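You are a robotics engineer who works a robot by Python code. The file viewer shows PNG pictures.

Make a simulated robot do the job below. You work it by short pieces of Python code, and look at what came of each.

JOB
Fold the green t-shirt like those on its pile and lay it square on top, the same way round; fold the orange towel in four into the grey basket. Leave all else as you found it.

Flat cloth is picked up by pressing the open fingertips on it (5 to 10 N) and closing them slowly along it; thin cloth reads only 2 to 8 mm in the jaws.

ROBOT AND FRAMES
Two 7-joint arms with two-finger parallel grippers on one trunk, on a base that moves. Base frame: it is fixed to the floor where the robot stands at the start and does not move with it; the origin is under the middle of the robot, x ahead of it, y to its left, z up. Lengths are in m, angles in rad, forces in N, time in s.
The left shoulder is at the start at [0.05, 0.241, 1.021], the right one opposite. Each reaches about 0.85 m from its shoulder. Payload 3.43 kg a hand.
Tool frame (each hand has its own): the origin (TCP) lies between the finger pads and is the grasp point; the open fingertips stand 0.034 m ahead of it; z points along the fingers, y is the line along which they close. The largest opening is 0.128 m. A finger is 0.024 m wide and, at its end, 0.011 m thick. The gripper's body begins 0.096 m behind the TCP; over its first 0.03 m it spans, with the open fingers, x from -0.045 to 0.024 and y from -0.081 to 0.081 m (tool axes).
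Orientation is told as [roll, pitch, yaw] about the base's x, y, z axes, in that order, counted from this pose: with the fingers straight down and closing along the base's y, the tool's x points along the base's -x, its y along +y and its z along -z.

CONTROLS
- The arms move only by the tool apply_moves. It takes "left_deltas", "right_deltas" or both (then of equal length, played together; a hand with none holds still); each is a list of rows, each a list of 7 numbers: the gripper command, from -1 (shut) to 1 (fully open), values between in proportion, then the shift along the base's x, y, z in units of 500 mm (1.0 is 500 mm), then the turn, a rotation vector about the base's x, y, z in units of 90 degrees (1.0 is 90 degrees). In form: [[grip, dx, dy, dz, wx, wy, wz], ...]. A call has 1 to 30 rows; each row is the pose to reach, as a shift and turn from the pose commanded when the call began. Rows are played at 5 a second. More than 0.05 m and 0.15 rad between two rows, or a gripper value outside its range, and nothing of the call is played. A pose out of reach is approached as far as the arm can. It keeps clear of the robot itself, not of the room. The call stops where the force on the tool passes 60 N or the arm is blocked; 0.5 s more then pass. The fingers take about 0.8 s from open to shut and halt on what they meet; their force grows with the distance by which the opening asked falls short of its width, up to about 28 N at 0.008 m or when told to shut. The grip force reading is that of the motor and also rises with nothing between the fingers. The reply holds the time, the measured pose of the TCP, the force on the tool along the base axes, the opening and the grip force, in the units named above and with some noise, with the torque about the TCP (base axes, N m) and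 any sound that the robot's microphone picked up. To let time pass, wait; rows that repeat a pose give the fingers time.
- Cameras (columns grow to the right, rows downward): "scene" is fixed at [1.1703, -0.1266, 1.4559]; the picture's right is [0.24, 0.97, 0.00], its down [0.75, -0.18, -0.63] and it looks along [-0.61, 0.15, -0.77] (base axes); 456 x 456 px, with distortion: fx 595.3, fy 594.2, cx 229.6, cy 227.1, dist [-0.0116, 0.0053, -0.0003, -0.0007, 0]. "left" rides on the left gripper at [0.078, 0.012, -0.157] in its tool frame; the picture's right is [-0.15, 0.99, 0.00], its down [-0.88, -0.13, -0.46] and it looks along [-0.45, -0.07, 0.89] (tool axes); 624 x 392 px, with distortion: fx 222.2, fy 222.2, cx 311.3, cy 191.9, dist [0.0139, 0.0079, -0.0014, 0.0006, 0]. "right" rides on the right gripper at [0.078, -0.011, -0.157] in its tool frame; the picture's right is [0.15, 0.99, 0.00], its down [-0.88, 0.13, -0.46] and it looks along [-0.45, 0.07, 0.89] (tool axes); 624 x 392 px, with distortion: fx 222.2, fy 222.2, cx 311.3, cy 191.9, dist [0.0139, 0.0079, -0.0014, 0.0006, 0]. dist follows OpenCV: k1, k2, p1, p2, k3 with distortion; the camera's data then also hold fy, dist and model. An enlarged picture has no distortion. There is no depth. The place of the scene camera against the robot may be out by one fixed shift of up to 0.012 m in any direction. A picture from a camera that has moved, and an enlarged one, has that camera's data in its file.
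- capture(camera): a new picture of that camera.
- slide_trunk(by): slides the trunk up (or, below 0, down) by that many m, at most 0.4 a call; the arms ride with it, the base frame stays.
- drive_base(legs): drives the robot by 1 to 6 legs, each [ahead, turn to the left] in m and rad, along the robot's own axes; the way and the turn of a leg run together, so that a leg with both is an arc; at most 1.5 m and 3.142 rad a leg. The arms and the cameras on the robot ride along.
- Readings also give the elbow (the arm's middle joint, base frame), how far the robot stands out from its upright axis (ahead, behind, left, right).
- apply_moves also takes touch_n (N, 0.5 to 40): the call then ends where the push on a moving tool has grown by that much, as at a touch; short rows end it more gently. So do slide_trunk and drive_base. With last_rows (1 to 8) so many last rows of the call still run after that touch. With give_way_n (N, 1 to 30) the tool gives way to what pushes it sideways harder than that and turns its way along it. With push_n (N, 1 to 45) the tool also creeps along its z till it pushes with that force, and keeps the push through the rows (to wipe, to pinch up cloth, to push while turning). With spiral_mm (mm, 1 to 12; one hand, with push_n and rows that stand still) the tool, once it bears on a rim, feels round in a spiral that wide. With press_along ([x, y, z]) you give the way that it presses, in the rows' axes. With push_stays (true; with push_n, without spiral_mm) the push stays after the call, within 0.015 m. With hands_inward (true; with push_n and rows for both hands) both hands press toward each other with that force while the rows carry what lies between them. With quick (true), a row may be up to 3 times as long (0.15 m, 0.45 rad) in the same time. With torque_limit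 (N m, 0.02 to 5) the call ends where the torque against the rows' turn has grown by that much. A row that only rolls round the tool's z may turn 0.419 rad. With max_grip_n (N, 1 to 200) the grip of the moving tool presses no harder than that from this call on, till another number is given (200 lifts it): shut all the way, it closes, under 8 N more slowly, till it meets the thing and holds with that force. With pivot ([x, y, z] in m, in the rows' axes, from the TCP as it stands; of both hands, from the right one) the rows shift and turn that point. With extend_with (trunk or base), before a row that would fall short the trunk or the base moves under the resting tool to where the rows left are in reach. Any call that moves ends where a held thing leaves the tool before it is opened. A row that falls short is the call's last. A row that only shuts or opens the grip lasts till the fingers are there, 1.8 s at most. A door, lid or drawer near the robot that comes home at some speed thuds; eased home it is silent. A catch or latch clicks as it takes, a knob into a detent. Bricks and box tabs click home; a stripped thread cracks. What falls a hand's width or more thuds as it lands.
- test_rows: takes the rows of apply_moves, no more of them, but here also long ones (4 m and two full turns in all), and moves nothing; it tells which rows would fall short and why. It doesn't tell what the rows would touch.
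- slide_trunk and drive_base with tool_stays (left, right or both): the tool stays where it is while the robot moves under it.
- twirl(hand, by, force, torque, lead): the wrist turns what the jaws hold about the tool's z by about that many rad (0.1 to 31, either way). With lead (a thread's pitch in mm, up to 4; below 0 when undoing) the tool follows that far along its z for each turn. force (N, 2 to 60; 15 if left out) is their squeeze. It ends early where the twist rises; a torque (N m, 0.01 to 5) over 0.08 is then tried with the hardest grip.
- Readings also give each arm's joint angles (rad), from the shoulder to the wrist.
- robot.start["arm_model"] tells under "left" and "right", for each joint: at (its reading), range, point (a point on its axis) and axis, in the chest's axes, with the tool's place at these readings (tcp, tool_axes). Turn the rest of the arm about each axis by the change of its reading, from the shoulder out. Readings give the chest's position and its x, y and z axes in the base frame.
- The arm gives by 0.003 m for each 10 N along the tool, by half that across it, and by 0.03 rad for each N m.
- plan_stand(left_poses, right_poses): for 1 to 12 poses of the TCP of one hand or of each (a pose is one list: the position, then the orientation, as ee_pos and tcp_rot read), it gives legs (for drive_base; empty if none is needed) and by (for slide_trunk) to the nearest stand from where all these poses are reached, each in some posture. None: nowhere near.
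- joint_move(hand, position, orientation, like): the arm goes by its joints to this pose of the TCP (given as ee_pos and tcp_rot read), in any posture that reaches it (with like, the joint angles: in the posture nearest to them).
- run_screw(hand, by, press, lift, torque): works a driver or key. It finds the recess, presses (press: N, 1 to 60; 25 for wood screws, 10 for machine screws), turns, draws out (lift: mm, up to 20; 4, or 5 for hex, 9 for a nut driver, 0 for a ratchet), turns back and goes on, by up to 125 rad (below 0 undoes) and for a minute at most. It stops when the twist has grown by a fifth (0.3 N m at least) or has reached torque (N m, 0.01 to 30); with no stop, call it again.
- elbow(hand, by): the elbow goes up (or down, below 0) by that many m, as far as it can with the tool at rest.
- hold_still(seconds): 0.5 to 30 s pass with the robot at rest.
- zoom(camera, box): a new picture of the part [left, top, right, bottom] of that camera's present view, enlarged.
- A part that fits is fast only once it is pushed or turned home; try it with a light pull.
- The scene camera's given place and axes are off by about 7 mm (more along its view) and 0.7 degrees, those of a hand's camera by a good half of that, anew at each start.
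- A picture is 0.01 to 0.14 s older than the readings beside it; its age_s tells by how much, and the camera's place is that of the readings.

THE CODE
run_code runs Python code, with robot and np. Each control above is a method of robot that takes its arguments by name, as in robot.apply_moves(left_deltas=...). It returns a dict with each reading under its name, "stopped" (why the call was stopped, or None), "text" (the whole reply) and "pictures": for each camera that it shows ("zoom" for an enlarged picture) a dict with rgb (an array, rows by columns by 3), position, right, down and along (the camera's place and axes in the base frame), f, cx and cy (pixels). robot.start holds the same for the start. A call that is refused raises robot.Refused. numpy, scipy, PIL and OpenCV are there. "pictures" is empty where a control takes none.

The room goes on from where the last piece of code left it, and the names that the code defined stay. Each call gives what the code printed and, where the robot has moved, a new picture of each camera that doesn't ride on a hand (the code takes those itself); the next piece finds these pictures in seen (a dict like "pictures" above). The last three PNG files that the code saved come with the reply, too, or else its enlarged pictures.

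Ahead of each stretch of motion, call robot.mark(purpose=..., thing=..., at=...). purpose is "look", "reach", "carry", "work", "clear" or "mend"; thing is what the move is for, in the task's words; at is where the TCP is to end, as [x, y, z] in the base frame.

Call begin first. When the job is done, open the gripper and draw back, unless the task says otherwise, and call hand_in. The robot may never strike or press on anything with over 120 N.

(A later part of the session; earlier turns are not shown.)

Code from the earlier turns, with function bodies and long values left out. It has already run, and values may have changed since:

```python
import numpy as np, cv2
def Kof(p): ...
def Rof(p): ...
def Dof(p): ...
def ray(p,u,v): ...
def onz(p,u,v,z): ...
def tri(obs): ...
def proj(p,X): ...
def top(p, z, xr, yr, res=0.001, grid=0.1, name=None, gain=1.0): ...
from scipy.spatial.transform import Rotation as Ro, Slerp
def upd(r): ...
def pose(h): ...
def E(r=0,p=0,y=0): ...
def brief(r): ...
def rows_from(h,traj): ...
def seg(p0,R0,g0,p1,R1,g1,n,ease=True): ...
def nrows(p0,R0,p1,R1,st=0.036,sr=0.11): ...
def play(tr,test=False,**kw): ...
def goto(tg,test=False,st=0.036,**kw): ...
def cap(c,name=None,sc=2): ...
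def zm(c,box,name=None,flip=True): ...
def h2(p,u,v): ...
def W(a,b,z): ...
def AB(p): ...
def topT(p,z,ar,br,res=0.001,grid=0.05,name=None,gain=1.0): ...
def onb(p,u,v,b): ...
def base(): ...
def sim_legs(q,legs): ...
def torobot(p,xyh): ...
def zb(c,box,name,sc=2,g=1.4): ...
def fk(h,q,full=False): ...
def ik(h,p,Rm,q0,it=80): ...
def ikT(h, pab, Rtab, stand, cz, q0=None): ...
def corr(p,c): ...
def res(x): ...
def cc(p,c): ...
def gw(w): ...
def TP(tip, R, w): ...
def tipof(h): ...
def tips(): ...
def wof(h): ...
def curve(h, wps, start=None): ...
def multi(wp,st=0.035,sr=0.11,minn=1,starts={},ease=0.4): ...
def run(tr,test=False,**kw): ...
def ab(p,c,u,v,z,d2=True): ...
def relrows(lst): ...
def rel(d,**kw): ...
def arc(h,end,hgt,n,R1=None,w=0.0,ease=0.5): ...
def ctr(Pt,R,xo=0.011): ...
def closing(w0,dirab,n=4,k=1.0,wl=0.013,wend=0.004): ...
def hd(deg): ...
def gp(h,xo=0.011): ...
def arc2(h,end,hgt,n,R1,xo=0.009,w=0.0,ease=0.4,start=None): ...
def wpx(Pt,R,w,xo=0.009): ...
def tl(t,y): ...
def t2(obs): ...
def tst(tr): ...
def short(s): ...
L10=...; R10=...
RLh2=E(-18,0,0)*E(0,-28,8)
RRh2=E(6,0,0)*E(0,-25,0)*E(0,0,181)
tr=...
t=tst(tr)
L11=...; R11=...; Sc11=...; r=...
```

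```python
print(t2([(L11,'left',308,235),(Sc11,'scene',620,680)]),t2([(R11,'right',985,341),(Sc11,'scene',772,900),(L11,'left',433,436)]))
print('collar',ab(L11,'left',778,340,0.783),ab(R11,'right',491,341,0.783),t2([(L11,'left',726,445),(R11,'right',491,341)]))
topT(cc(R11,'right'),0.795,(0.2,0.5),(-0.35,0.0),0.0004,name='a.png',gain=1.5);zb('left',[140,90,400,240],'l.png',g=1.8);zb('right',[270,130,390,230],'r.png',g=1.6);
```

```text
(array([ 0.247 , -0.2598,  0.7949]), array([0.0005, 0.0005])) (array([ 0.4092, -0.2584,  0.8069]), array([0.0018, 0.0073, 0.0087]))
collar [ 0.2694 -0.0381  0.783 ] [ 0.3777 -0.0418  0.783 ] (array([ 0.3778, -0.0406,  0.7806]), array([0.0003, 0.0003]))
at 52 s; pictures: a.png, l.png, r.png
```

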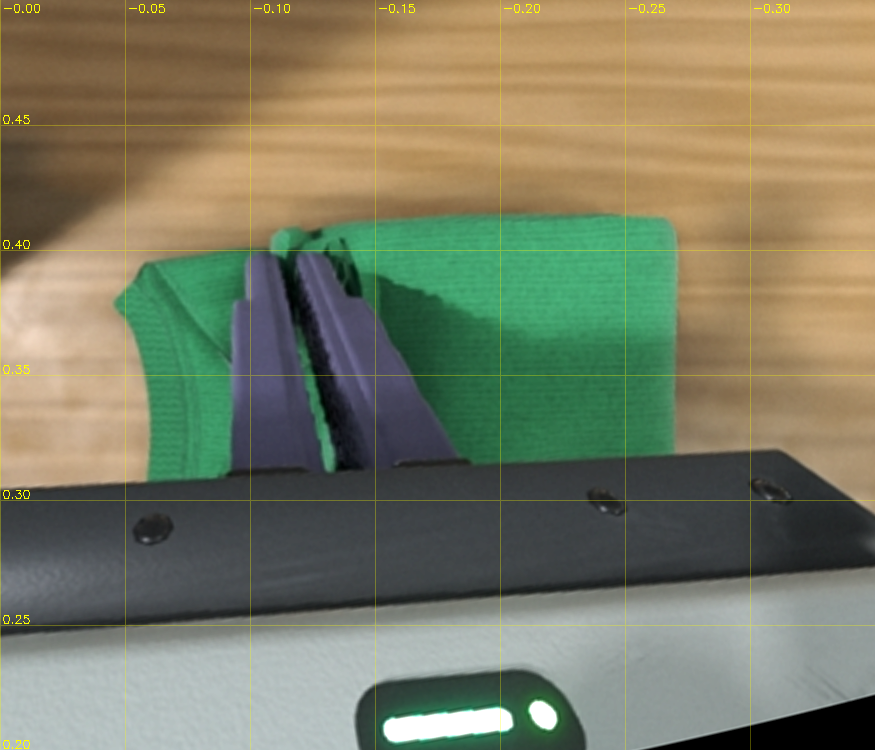

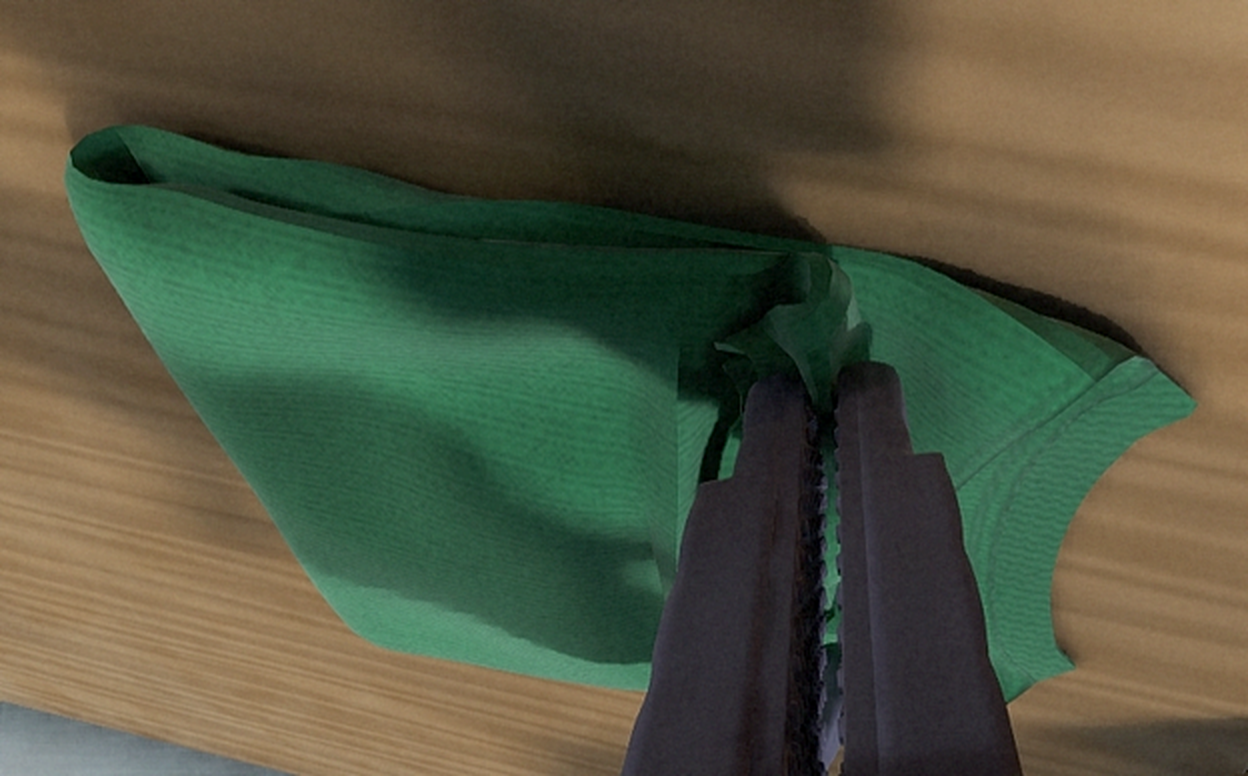

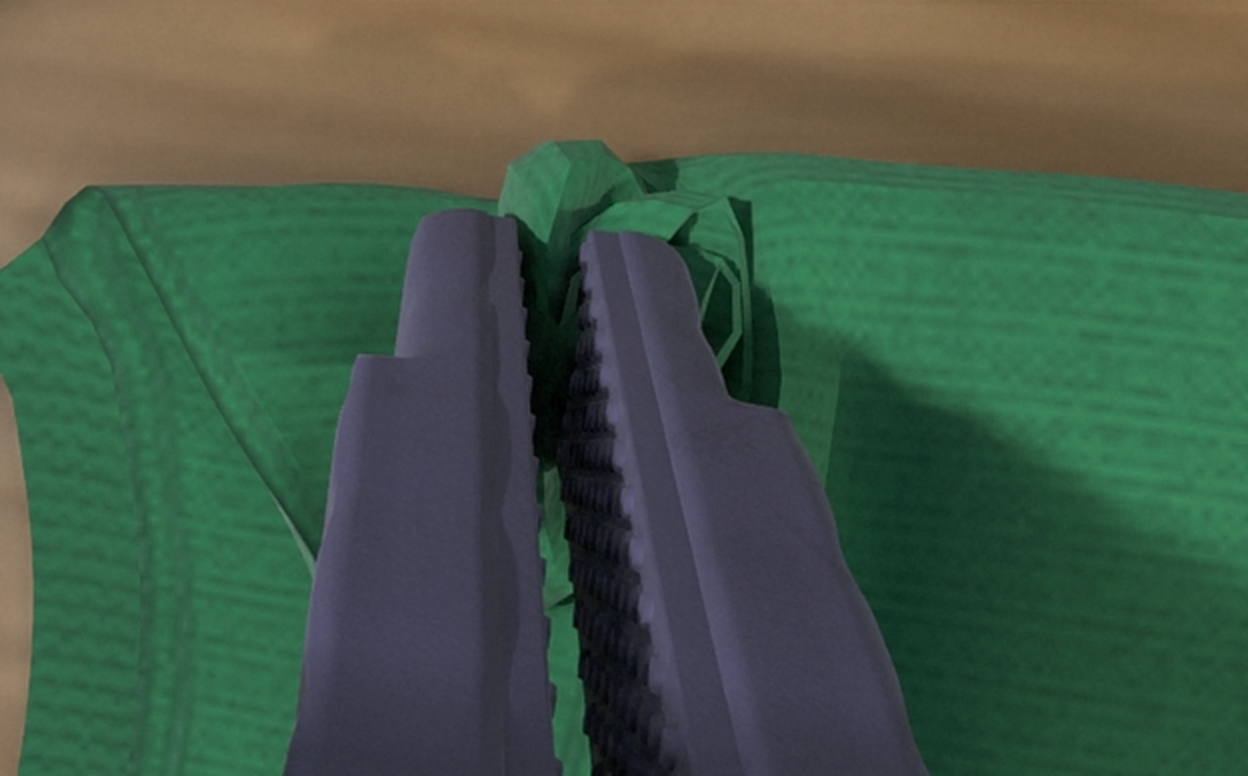

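```python
tL,RL=tipof('left');tR,RR=tipof('right')
def rl(ro,y=8): return E(ro,0,0)*E(0,-28,y)
def rr(ro): return E(ro,0,0)*E(0,-25,0)*E(0,0,181)
pre={'left':[TP(tL+d,rl(ro,y),w) for d,ro,y,w in [((0,0.003,0.002),-14,7,0.016),((0,0.008,0.003),-10,5,0.026),((0,0.014,0.002),-6,3,0.026),((0,0.026,0.001),-2,1,0.026),((0,0.040,0.0),0,0,0.026),((0,0.054,0.0),0,0,0.026),((0,0.066,0.004),0,0,0.026),((0,0.072,0.022),0,0,0.026),((0,0.060,0.052),0,0,0.03),((0,0.03,0.07),0,0,0.035)]],
 'right':[TP(tR+d,rr(ro),w) for d,ro,w in [((0,0.003,0.003),8,0.016),((0,0.008,0.005),10,0.026),((0,0.015,0.006),12,0.026),((0,0.028,0.006),15,0.026),((0,0.043,0.006),18,0.026),((0,0.058,0.007),21,0.026),((0,0.070,0.011),23,0.026),((0,0.076,0.028),24,0.026),((0,0.064,0.056),21,0.03),((0,0.034,0.074),16,0.035)]]}
t=tst(pre);print(t)
if 'every row' in t:
    robot.mark(purpose='work',thing='green t-shirt: let go and stroke the hem flat',at=list(pre['left'][-1][0]))
    r=run(pre)
    L12=cap('left','l.png');R12=cap('right','r.png');zb('scene',[280,260,456,456],'s.png',g=1.8)
```

```text
every row is in reach
t 54.5 stopped None
  left [0.8004 0.2456 0.9004] [  0.1 -28.1  14.2] F [0.8, -1.1, -0.8] w 0.0353 ff 0.0
  right [0.9123 0.2637 0.9014] [ -16.9   24.2 -171.8] F [-0.6, 2.0, -0.4] w 0.0349 ff 0.0
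   ["left joints allow a turn about the tool's z of: [3.142, -1.745]", "right joints allow a turn about the tool's z of: [4.887, -1.047]", 'robot x, y, heading: [0.4053, -0.0579, 0.279]']
  tip left [ 0.2754 -0.0768  0.8704] [  0.1 -28.1  -0.3]
  tip right [ 0.3866 -0.0789  0.8717] [-16.9  24.2 173.7]
at 55 s; pictures: scene, l.png, r.png, s.png
```

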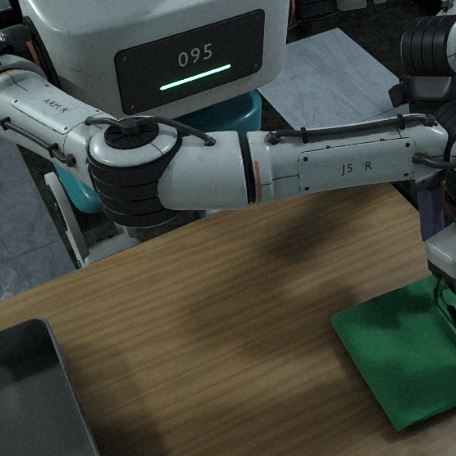

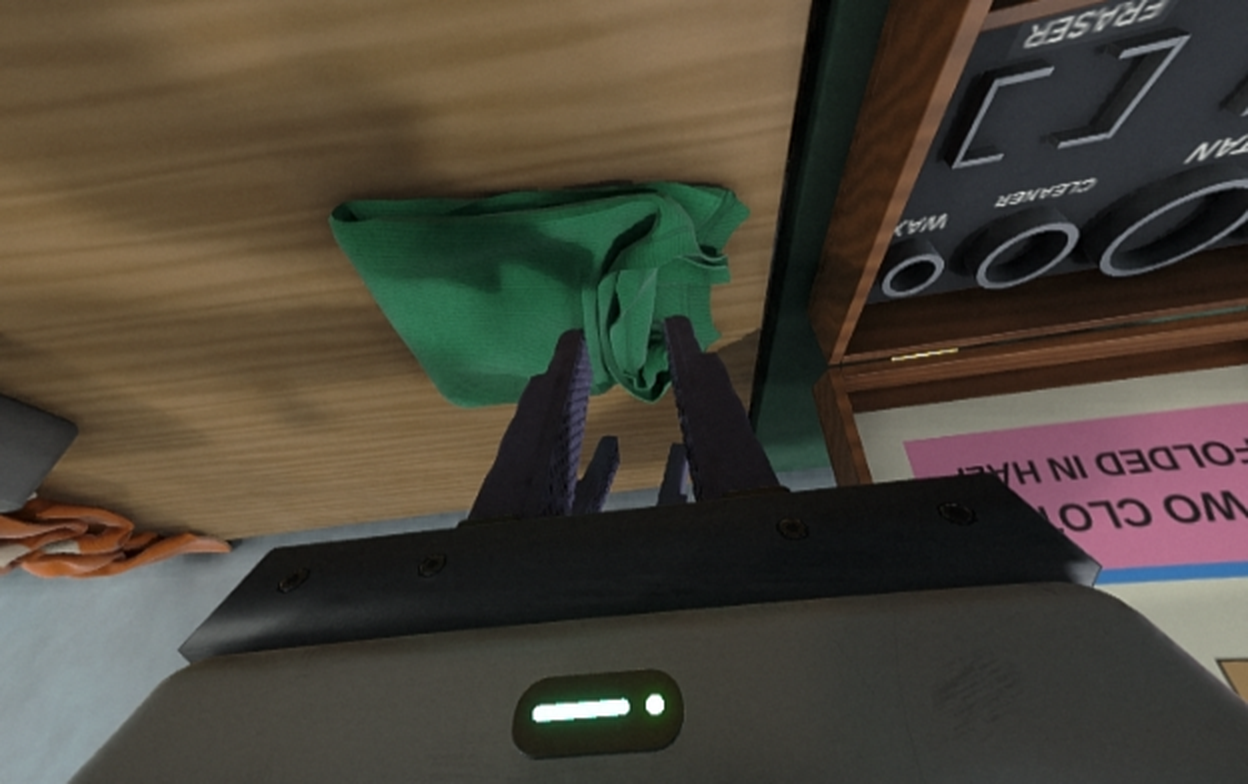

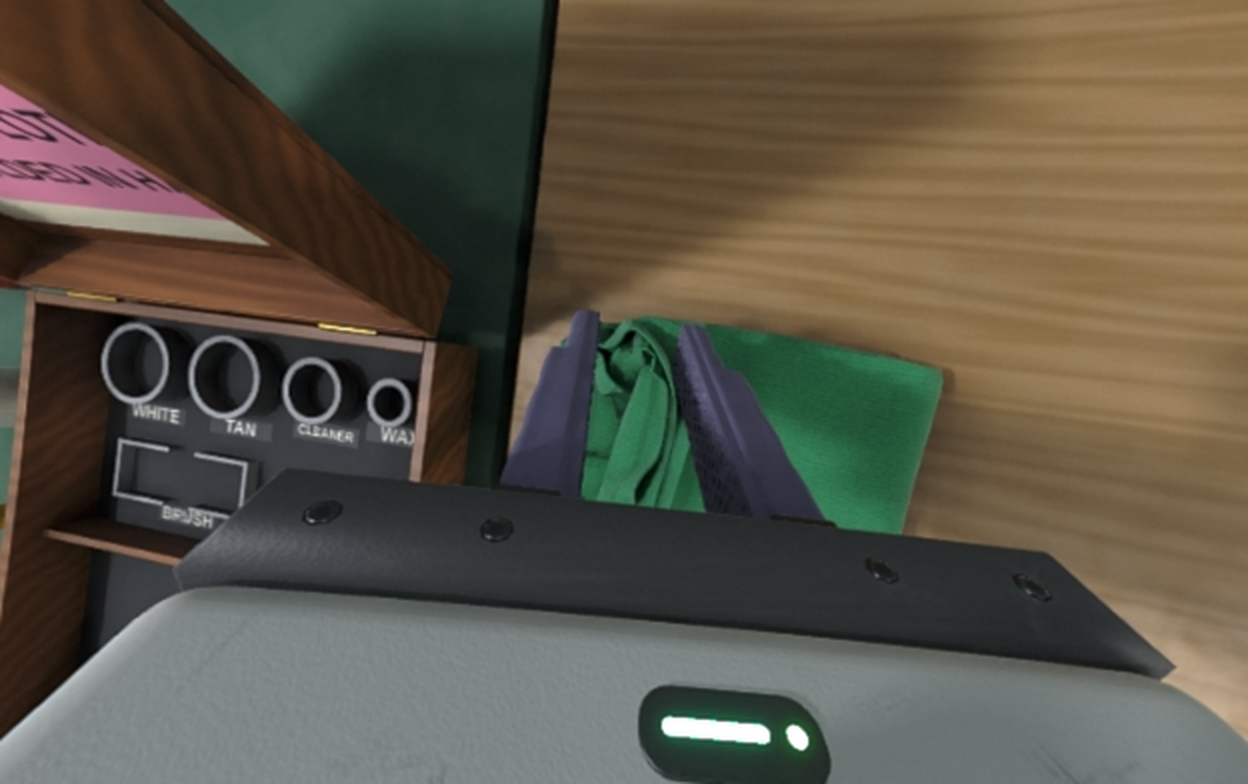

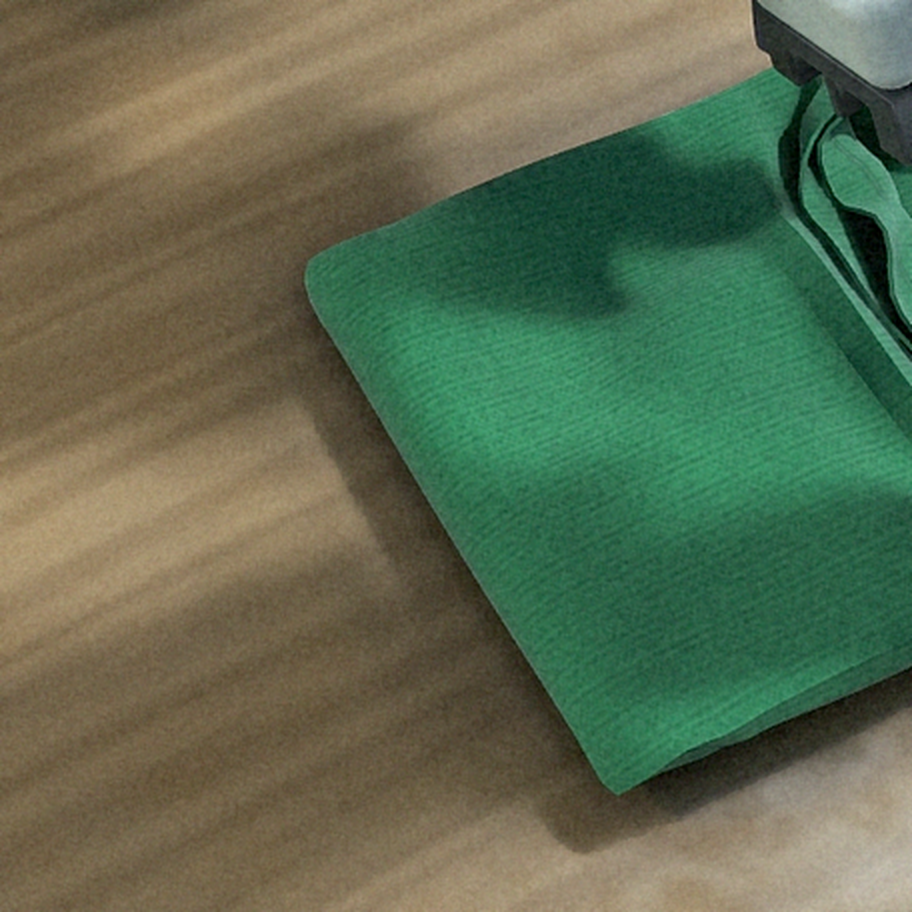

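```python
ZL12=zb('left',[270,80,390,215],'l.png',g=1.9);ZR12=zb('right',[270,145,390,260],'r.png',g=1.6);ZS12=zb('scene',[386,255,456,375],'s.png',g=2)
```

```text
at 55 s; pictures: l.png, r.png, s.png
```

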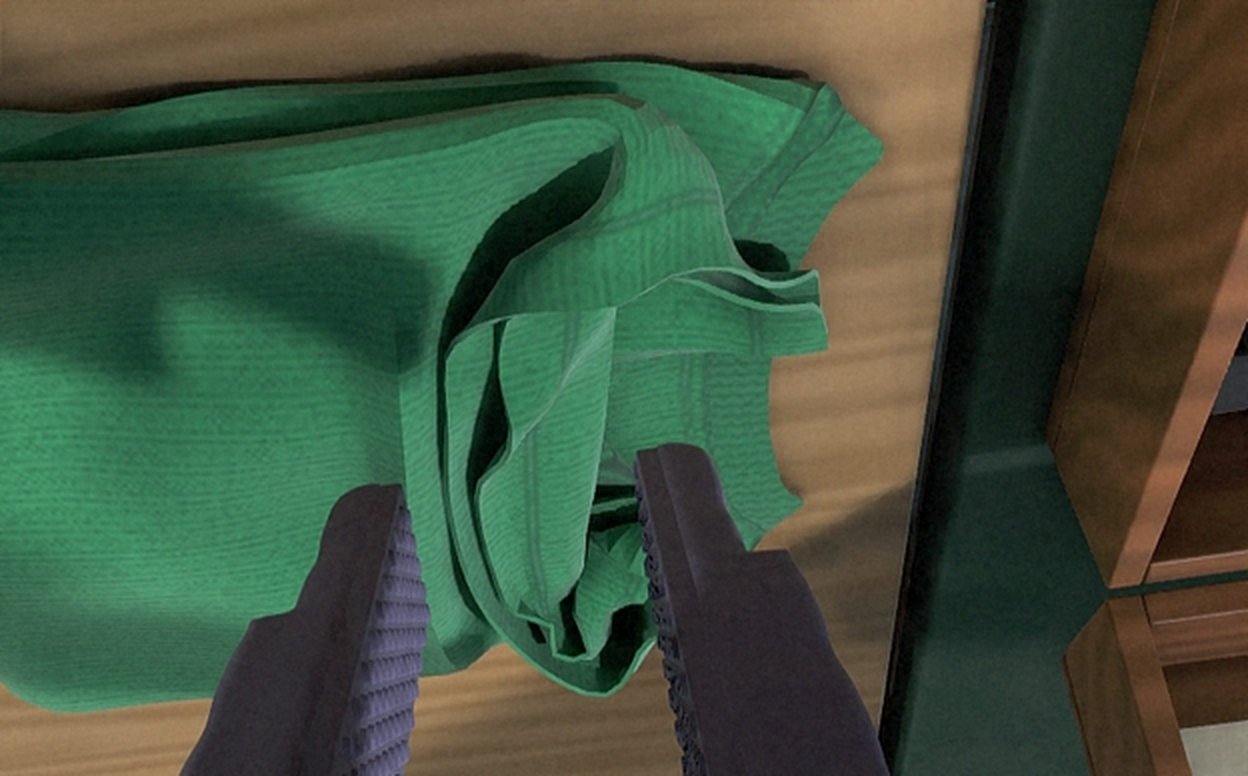

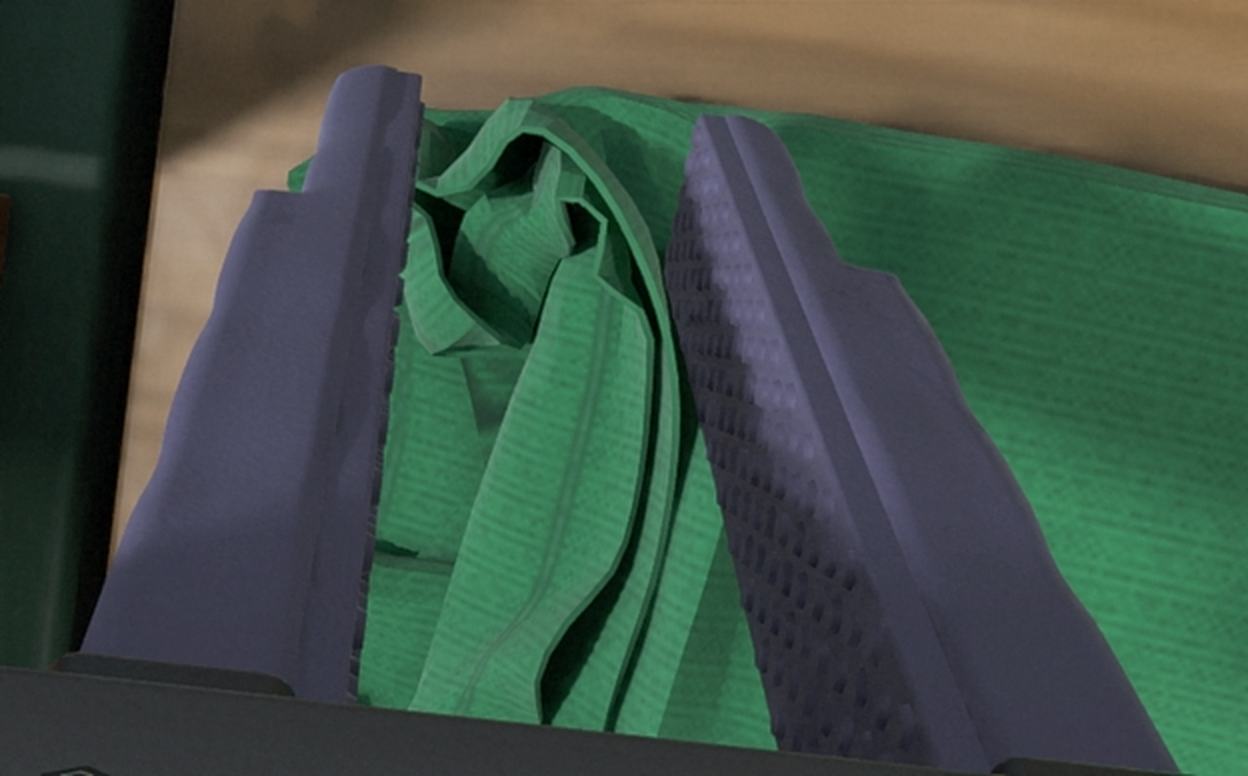

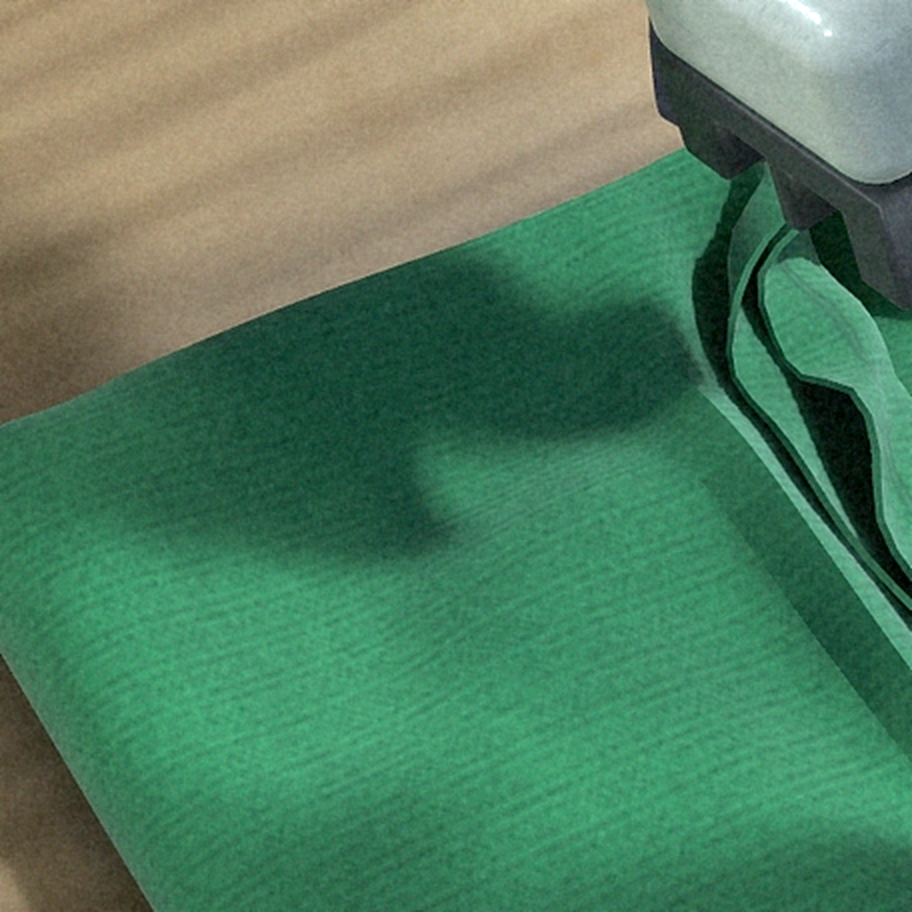

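```python
Sc12=cap('scene')
print(t2([(L12,'left',329,217),(Sc12,'scene',662,642)]),t2([(R12,'right',942,374),(Sc12,'scene',798,858)]))
print('collar',ab(L12,'left',750,213,0.783),ab(L12,'left',721,336,0.783))
topT(cc(R12,'right'),0.795,(0.2,0.5),(-0.3,0.05),0.0004,name='a.png',gain=1.5);topT(cc(L12,'left'),0.795,(0.2,0.5),(-0.3,0.05),0.0004,name='b.png',gain=1.8);topT(cc(Sc12,'scene'),0.795,(0.2,0.5),(-0.3,0.05),0.0004,name='c.png',gain=1.8);
```

```text
(array([ 0.2348, -0.2194,  0.7922]), array([0.0003, 0.0003])) (array([ 0.3943, -0.2359,  0.8039]), array([0.0015, 0.0015]))
collar [0.2777 0.001  0.783 ] [ 0.3826 -0.0105  0.783 ]
at 55 s; pictures: a.png, b.png, c.png
```

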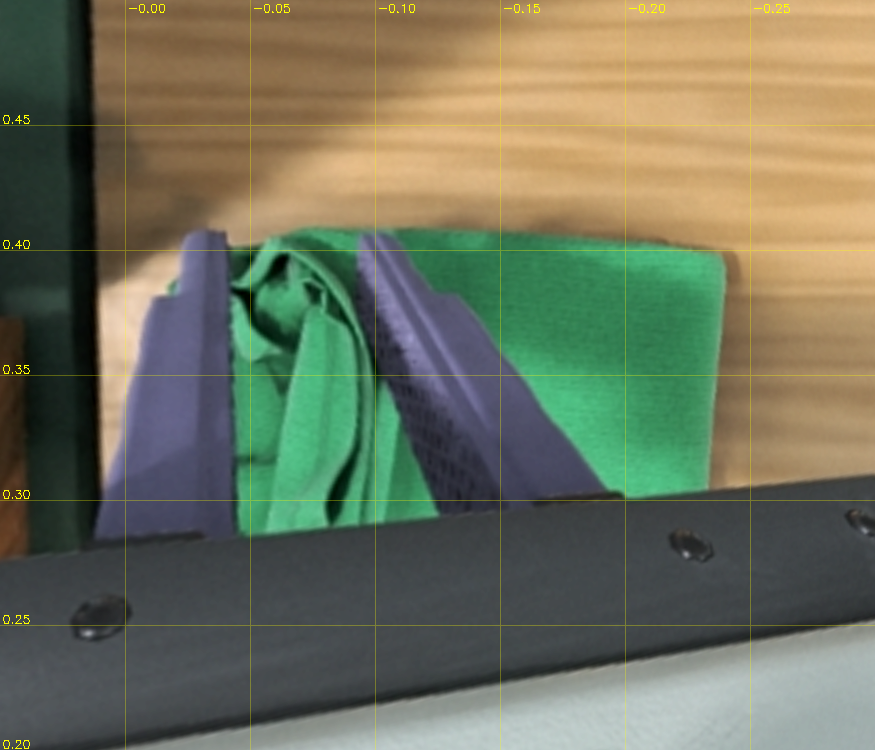

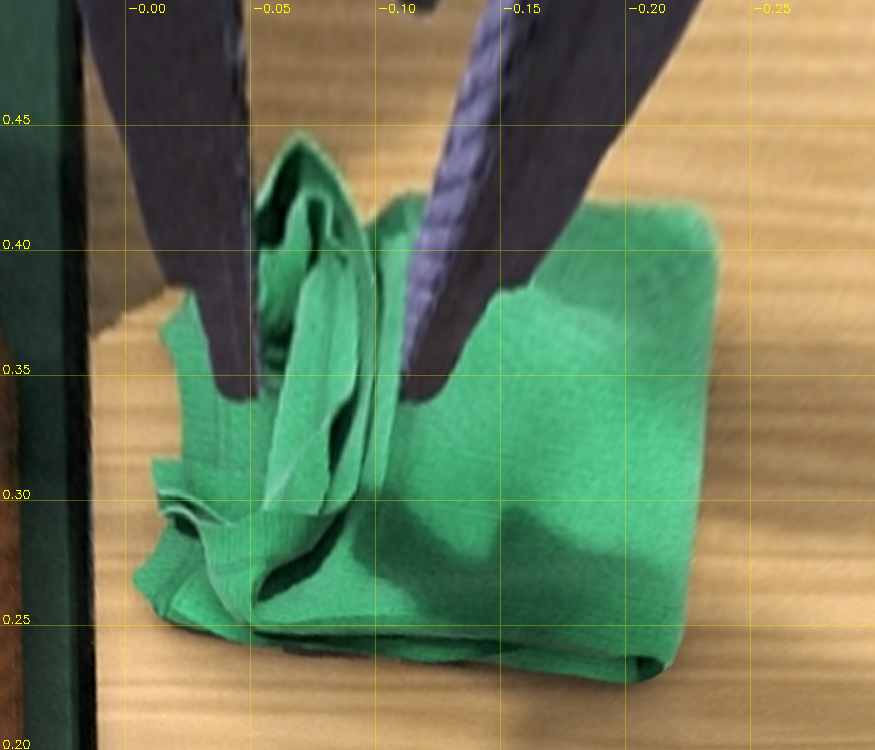

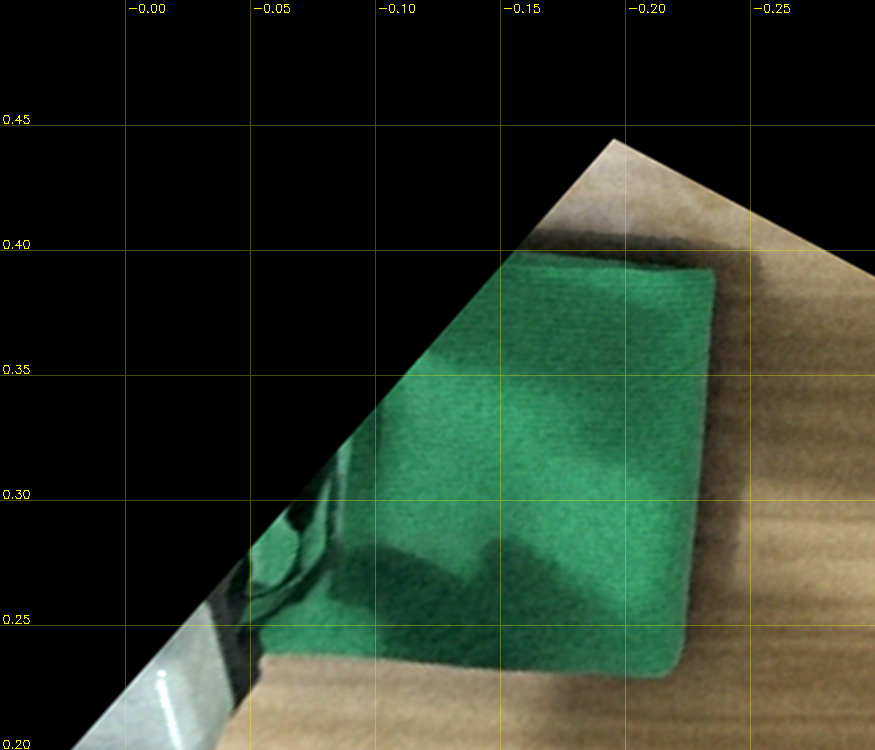

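```python
eu=np.r_[hd(85),0];ev=np.r_[hd(-5),0];Mf=np.array([0.3145,-0.2305,0])
Rtil=Ro.from_rotvec(np.radians(4)*ev)
RLp=Rtil*E(0,-20,-5);RRp=Rtil*E(0,0,175)
print(RLp.apply([0,0.025,0]),RRp.apply([0,0.025,0]))
pL=Mf-0.052*ev+0.013*eu;pR=Mf+0.058*ev+0.013*eu
wp={'left':[(pL+[0,0.03,0.862],E(0,-22,-4),0.05),(pL+[0,0,0.822],RLp,0.052)],
    'right':[(pR+[0,0.03,0.862],E(6,0,0)*E(0,-8,0)*E(0,0,176),0.05),(pR+[0,0,0.820],RRp,0.052)]}
tr=multi(wp);t=tst(tr);print(len(tr['left']),t)
if 'every row' in t:
    robot.mark(purpose='reach',thing='folded green t-shirt: its fold end',at=list(tr['left'][-1][0]))
    r=run(tr)
    L13=cap('left','l.png');R13=cap('right','r.png');zb('scene',[280,260,456,456],'s.png',g=1.8)
```

```text
[0.00217359 0.0248442  0.00174391] [-0.00217359 -0.0248442  -0.00174391]
5 every row is in reach
t 56.0 stopped None
  left [0.8271 0.1105 0.8538] [  4.3 -19.8   8.4] F [0.4, 0.2, 0.5] w 0.0512 ff 0.0
  right [0.9471 0.1308 0.8539] [-4.300e+00 -1.000e-01 -1.705e+02] F [-0.2, 0.7, 1.3] w 0.0519 ff 0.1
   ["left joints allow a turn about the tool's z of: [4.363, -1.571]", "right joints allow a turn about the tool's z of: [5.236, -0.698]", 'robot x, y, heading: [0.4053, -0.058, 0.279]']
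  tip left [ 0.2632 -0.213   0.8219] [  4.3 -19.8  -6.1]
  tip right [ 0.3729 -0.2221  0.82  ] [-4.30e+00 -1.00e-01  1.75e+02]
at 56 s; pictures: scene, l.png, r.png, s.png
```

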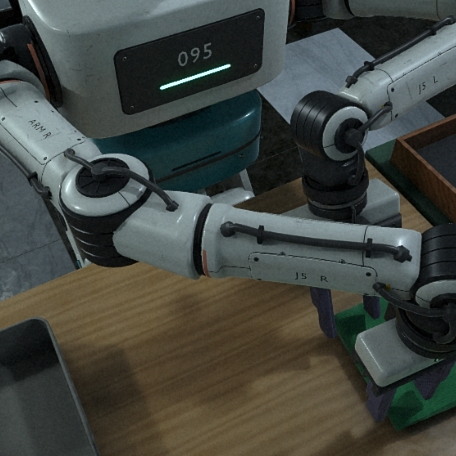

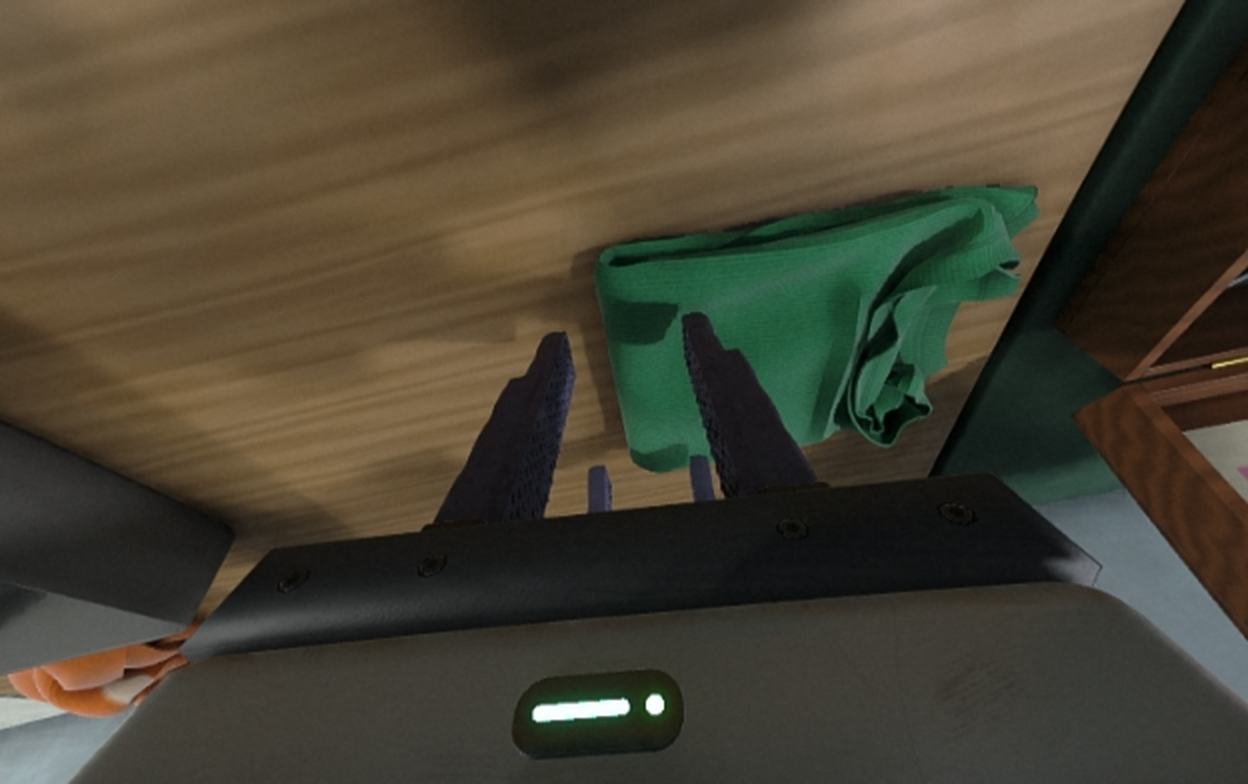

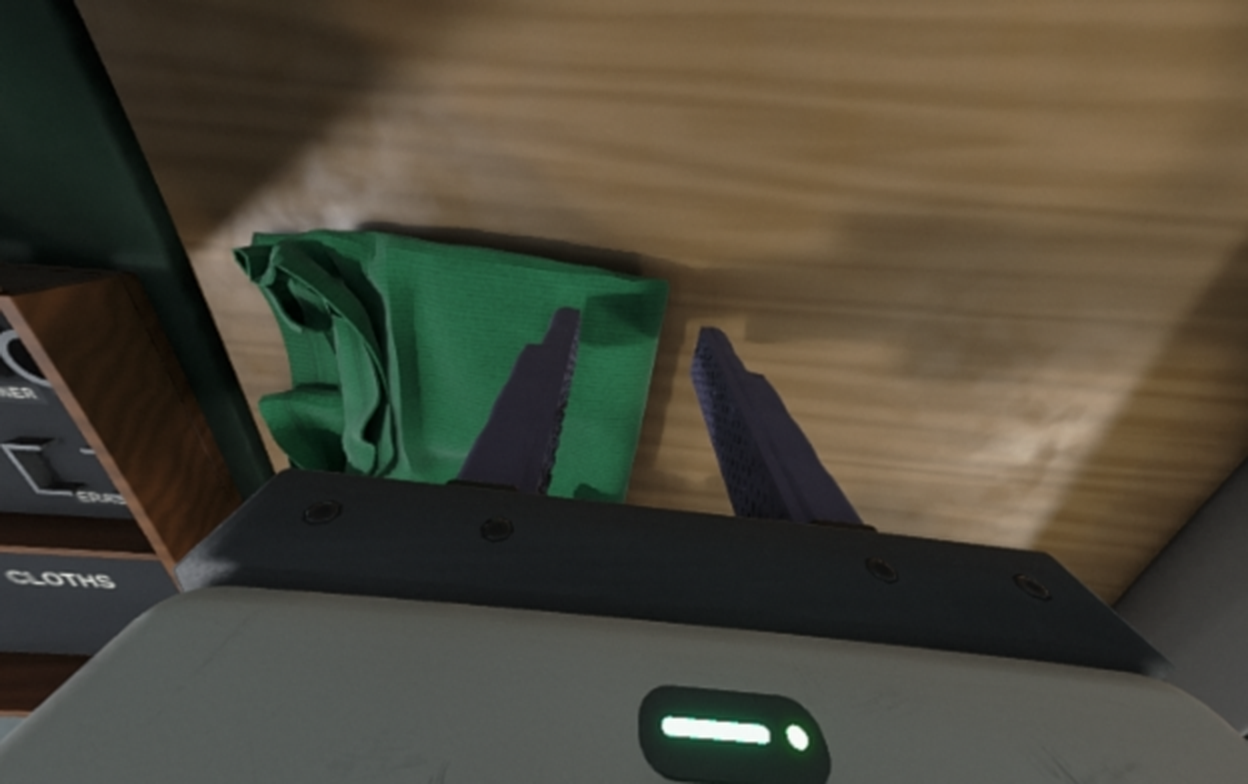

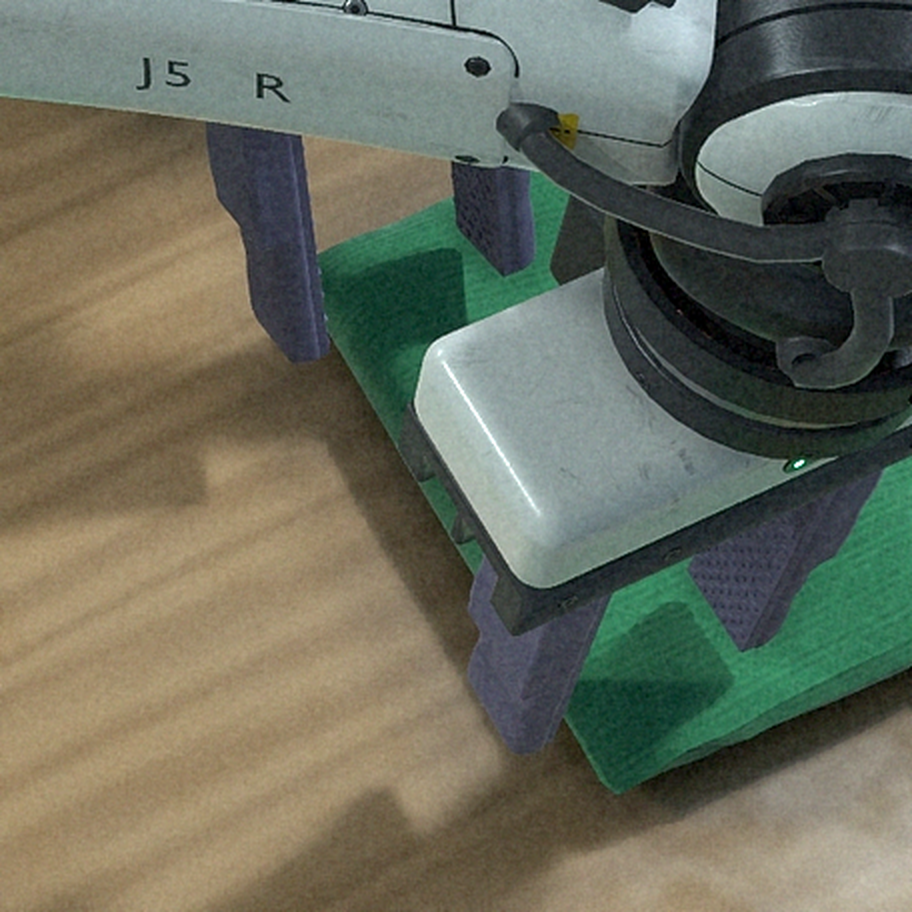

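```python
print(ab(L13,'left',595,275,0.792),ab(L13,'left',628,445,0.792),ab(R13,'right',669,284,0.792),ab(R13,'right',627,499,0.792), ab(L13,'left',620,245,0.783))
for h in ['left','right']:
    t,R=tipof(h);print(h,[np.round(t+R.apply([-0.011,s*0.027,0]),4) for s in (1,-1)])
```

```text
[ 0.2402 -0.2185  0.792 ] [ 0.3801 -0.2325  0.792 ] [ 0.3943 -0.2379  0.792 ] [ 0.2551 -0.2261  0.792 ] [ 0.2335 -0.2037  0.783 ]
left [array([ 0.255 , -0.185 ,  0.8201]), array([ 0.2507, -0.2387,  0.8163])]
right [array([ 0.3815, -0.2499,  0.818 ]), array([ 0.3862, -0.1963,  0.822 ])]
at 56 s; pictures: none, as the robot has not moved
```

```python
robot.mark(purpose='work',thing='folded green t-shirt: pinch its fold end',at=list(W(0.262,-0.195,0.822)))
r=rel({'left':[(0.052,0,0.001,-0.012),(0.052,0,0.003,-0.023)]+[(0.052,0,0.003,-0.030)]*4,'right':[(0.052,0,-0.001,-0.012),(0.052,0,-0.002,-0.024)]+[(0.052,0,-0.002,-0.031)]*4},push_n=8,press_along=[0,0,-1])
print(r['left_mean force'],r['right_mean force'])
if r['left_ft_force'][2]>4 and r['right_ft_force'][2]>4:
    r=rel({'left':closing(0.052,hd(85),n=5,wl=0.020,wend=0.012),'right':closing(0.052,hd(85),n=5,wl=0.020,wend=0.012)},push_n=7,press_along=[0,0,-1])
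zb('left',[250,100,410,245],'l.png',g=2);zb('right',[240,110,400,245],'r.png',g=1.8);zb('scene',[320,290,456,440],'s.png',g=1.8);
```

```text
t 57.4 stopped None
  left [0.8271 0.1127 0.8206] [  4.8 -20.1   8.2] F [-0.3, 0.5, 8.7] w 0.0514 ff 0.3
  right [0.9477 0.1292 0.8203] [  -4.7    0.2 -170.6] F [-0.1, -0.1, 9.2] w 0.0521 ff 0.2
   ["left joints allow a turn about the tool's z of: [4.363, -1.571]", "right joints allow a turn about the tool's z of: [5.236, -0.698]", 'robot x, y, heading: [0.4053, -0.058, 0.279]']
  tip left [ 0.2639 -0.2106  0.7888] [  4.8 -20.1  -6.3]
  tip right [ 0.3732 -0.2236  0.7864] [ -4.7   0.2 174.9]
[-0.82, 0.63, 12.25] [-1.04, -0.64, 7.36]
t 59.4 stopped None
  left [0.8247 0.1315 0.8229] [  4.  -20.3   8.2] F [1.4, -2.1, 7.3] w 0.0077 ff 18.6
  right [0.945  0.1478 0.8226] [-4.000e+00  1.000e-01 -1.706e+02] F [-0.1, -2.0, 6.0] w 0.0074 ff 18.0
   ["left joints allow a turn about the tool's z of: [4.363, -1.571]", "right joints allow a turn about the tool's z of: [5.236, -0.698]", 'robot x, y, heading: [0.4053, -0.058, 0.279]']
  tip left [ 0.2663 -0.1923  0.7911] [  4.  -20.3  -6.3]
  tip right [ 0.3752 -0.2053  0.7887] [-4.000e+00  1.000e-01  1.749e+02]
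at 60 s; pictures: scene, l.png, r.png, s.png
```

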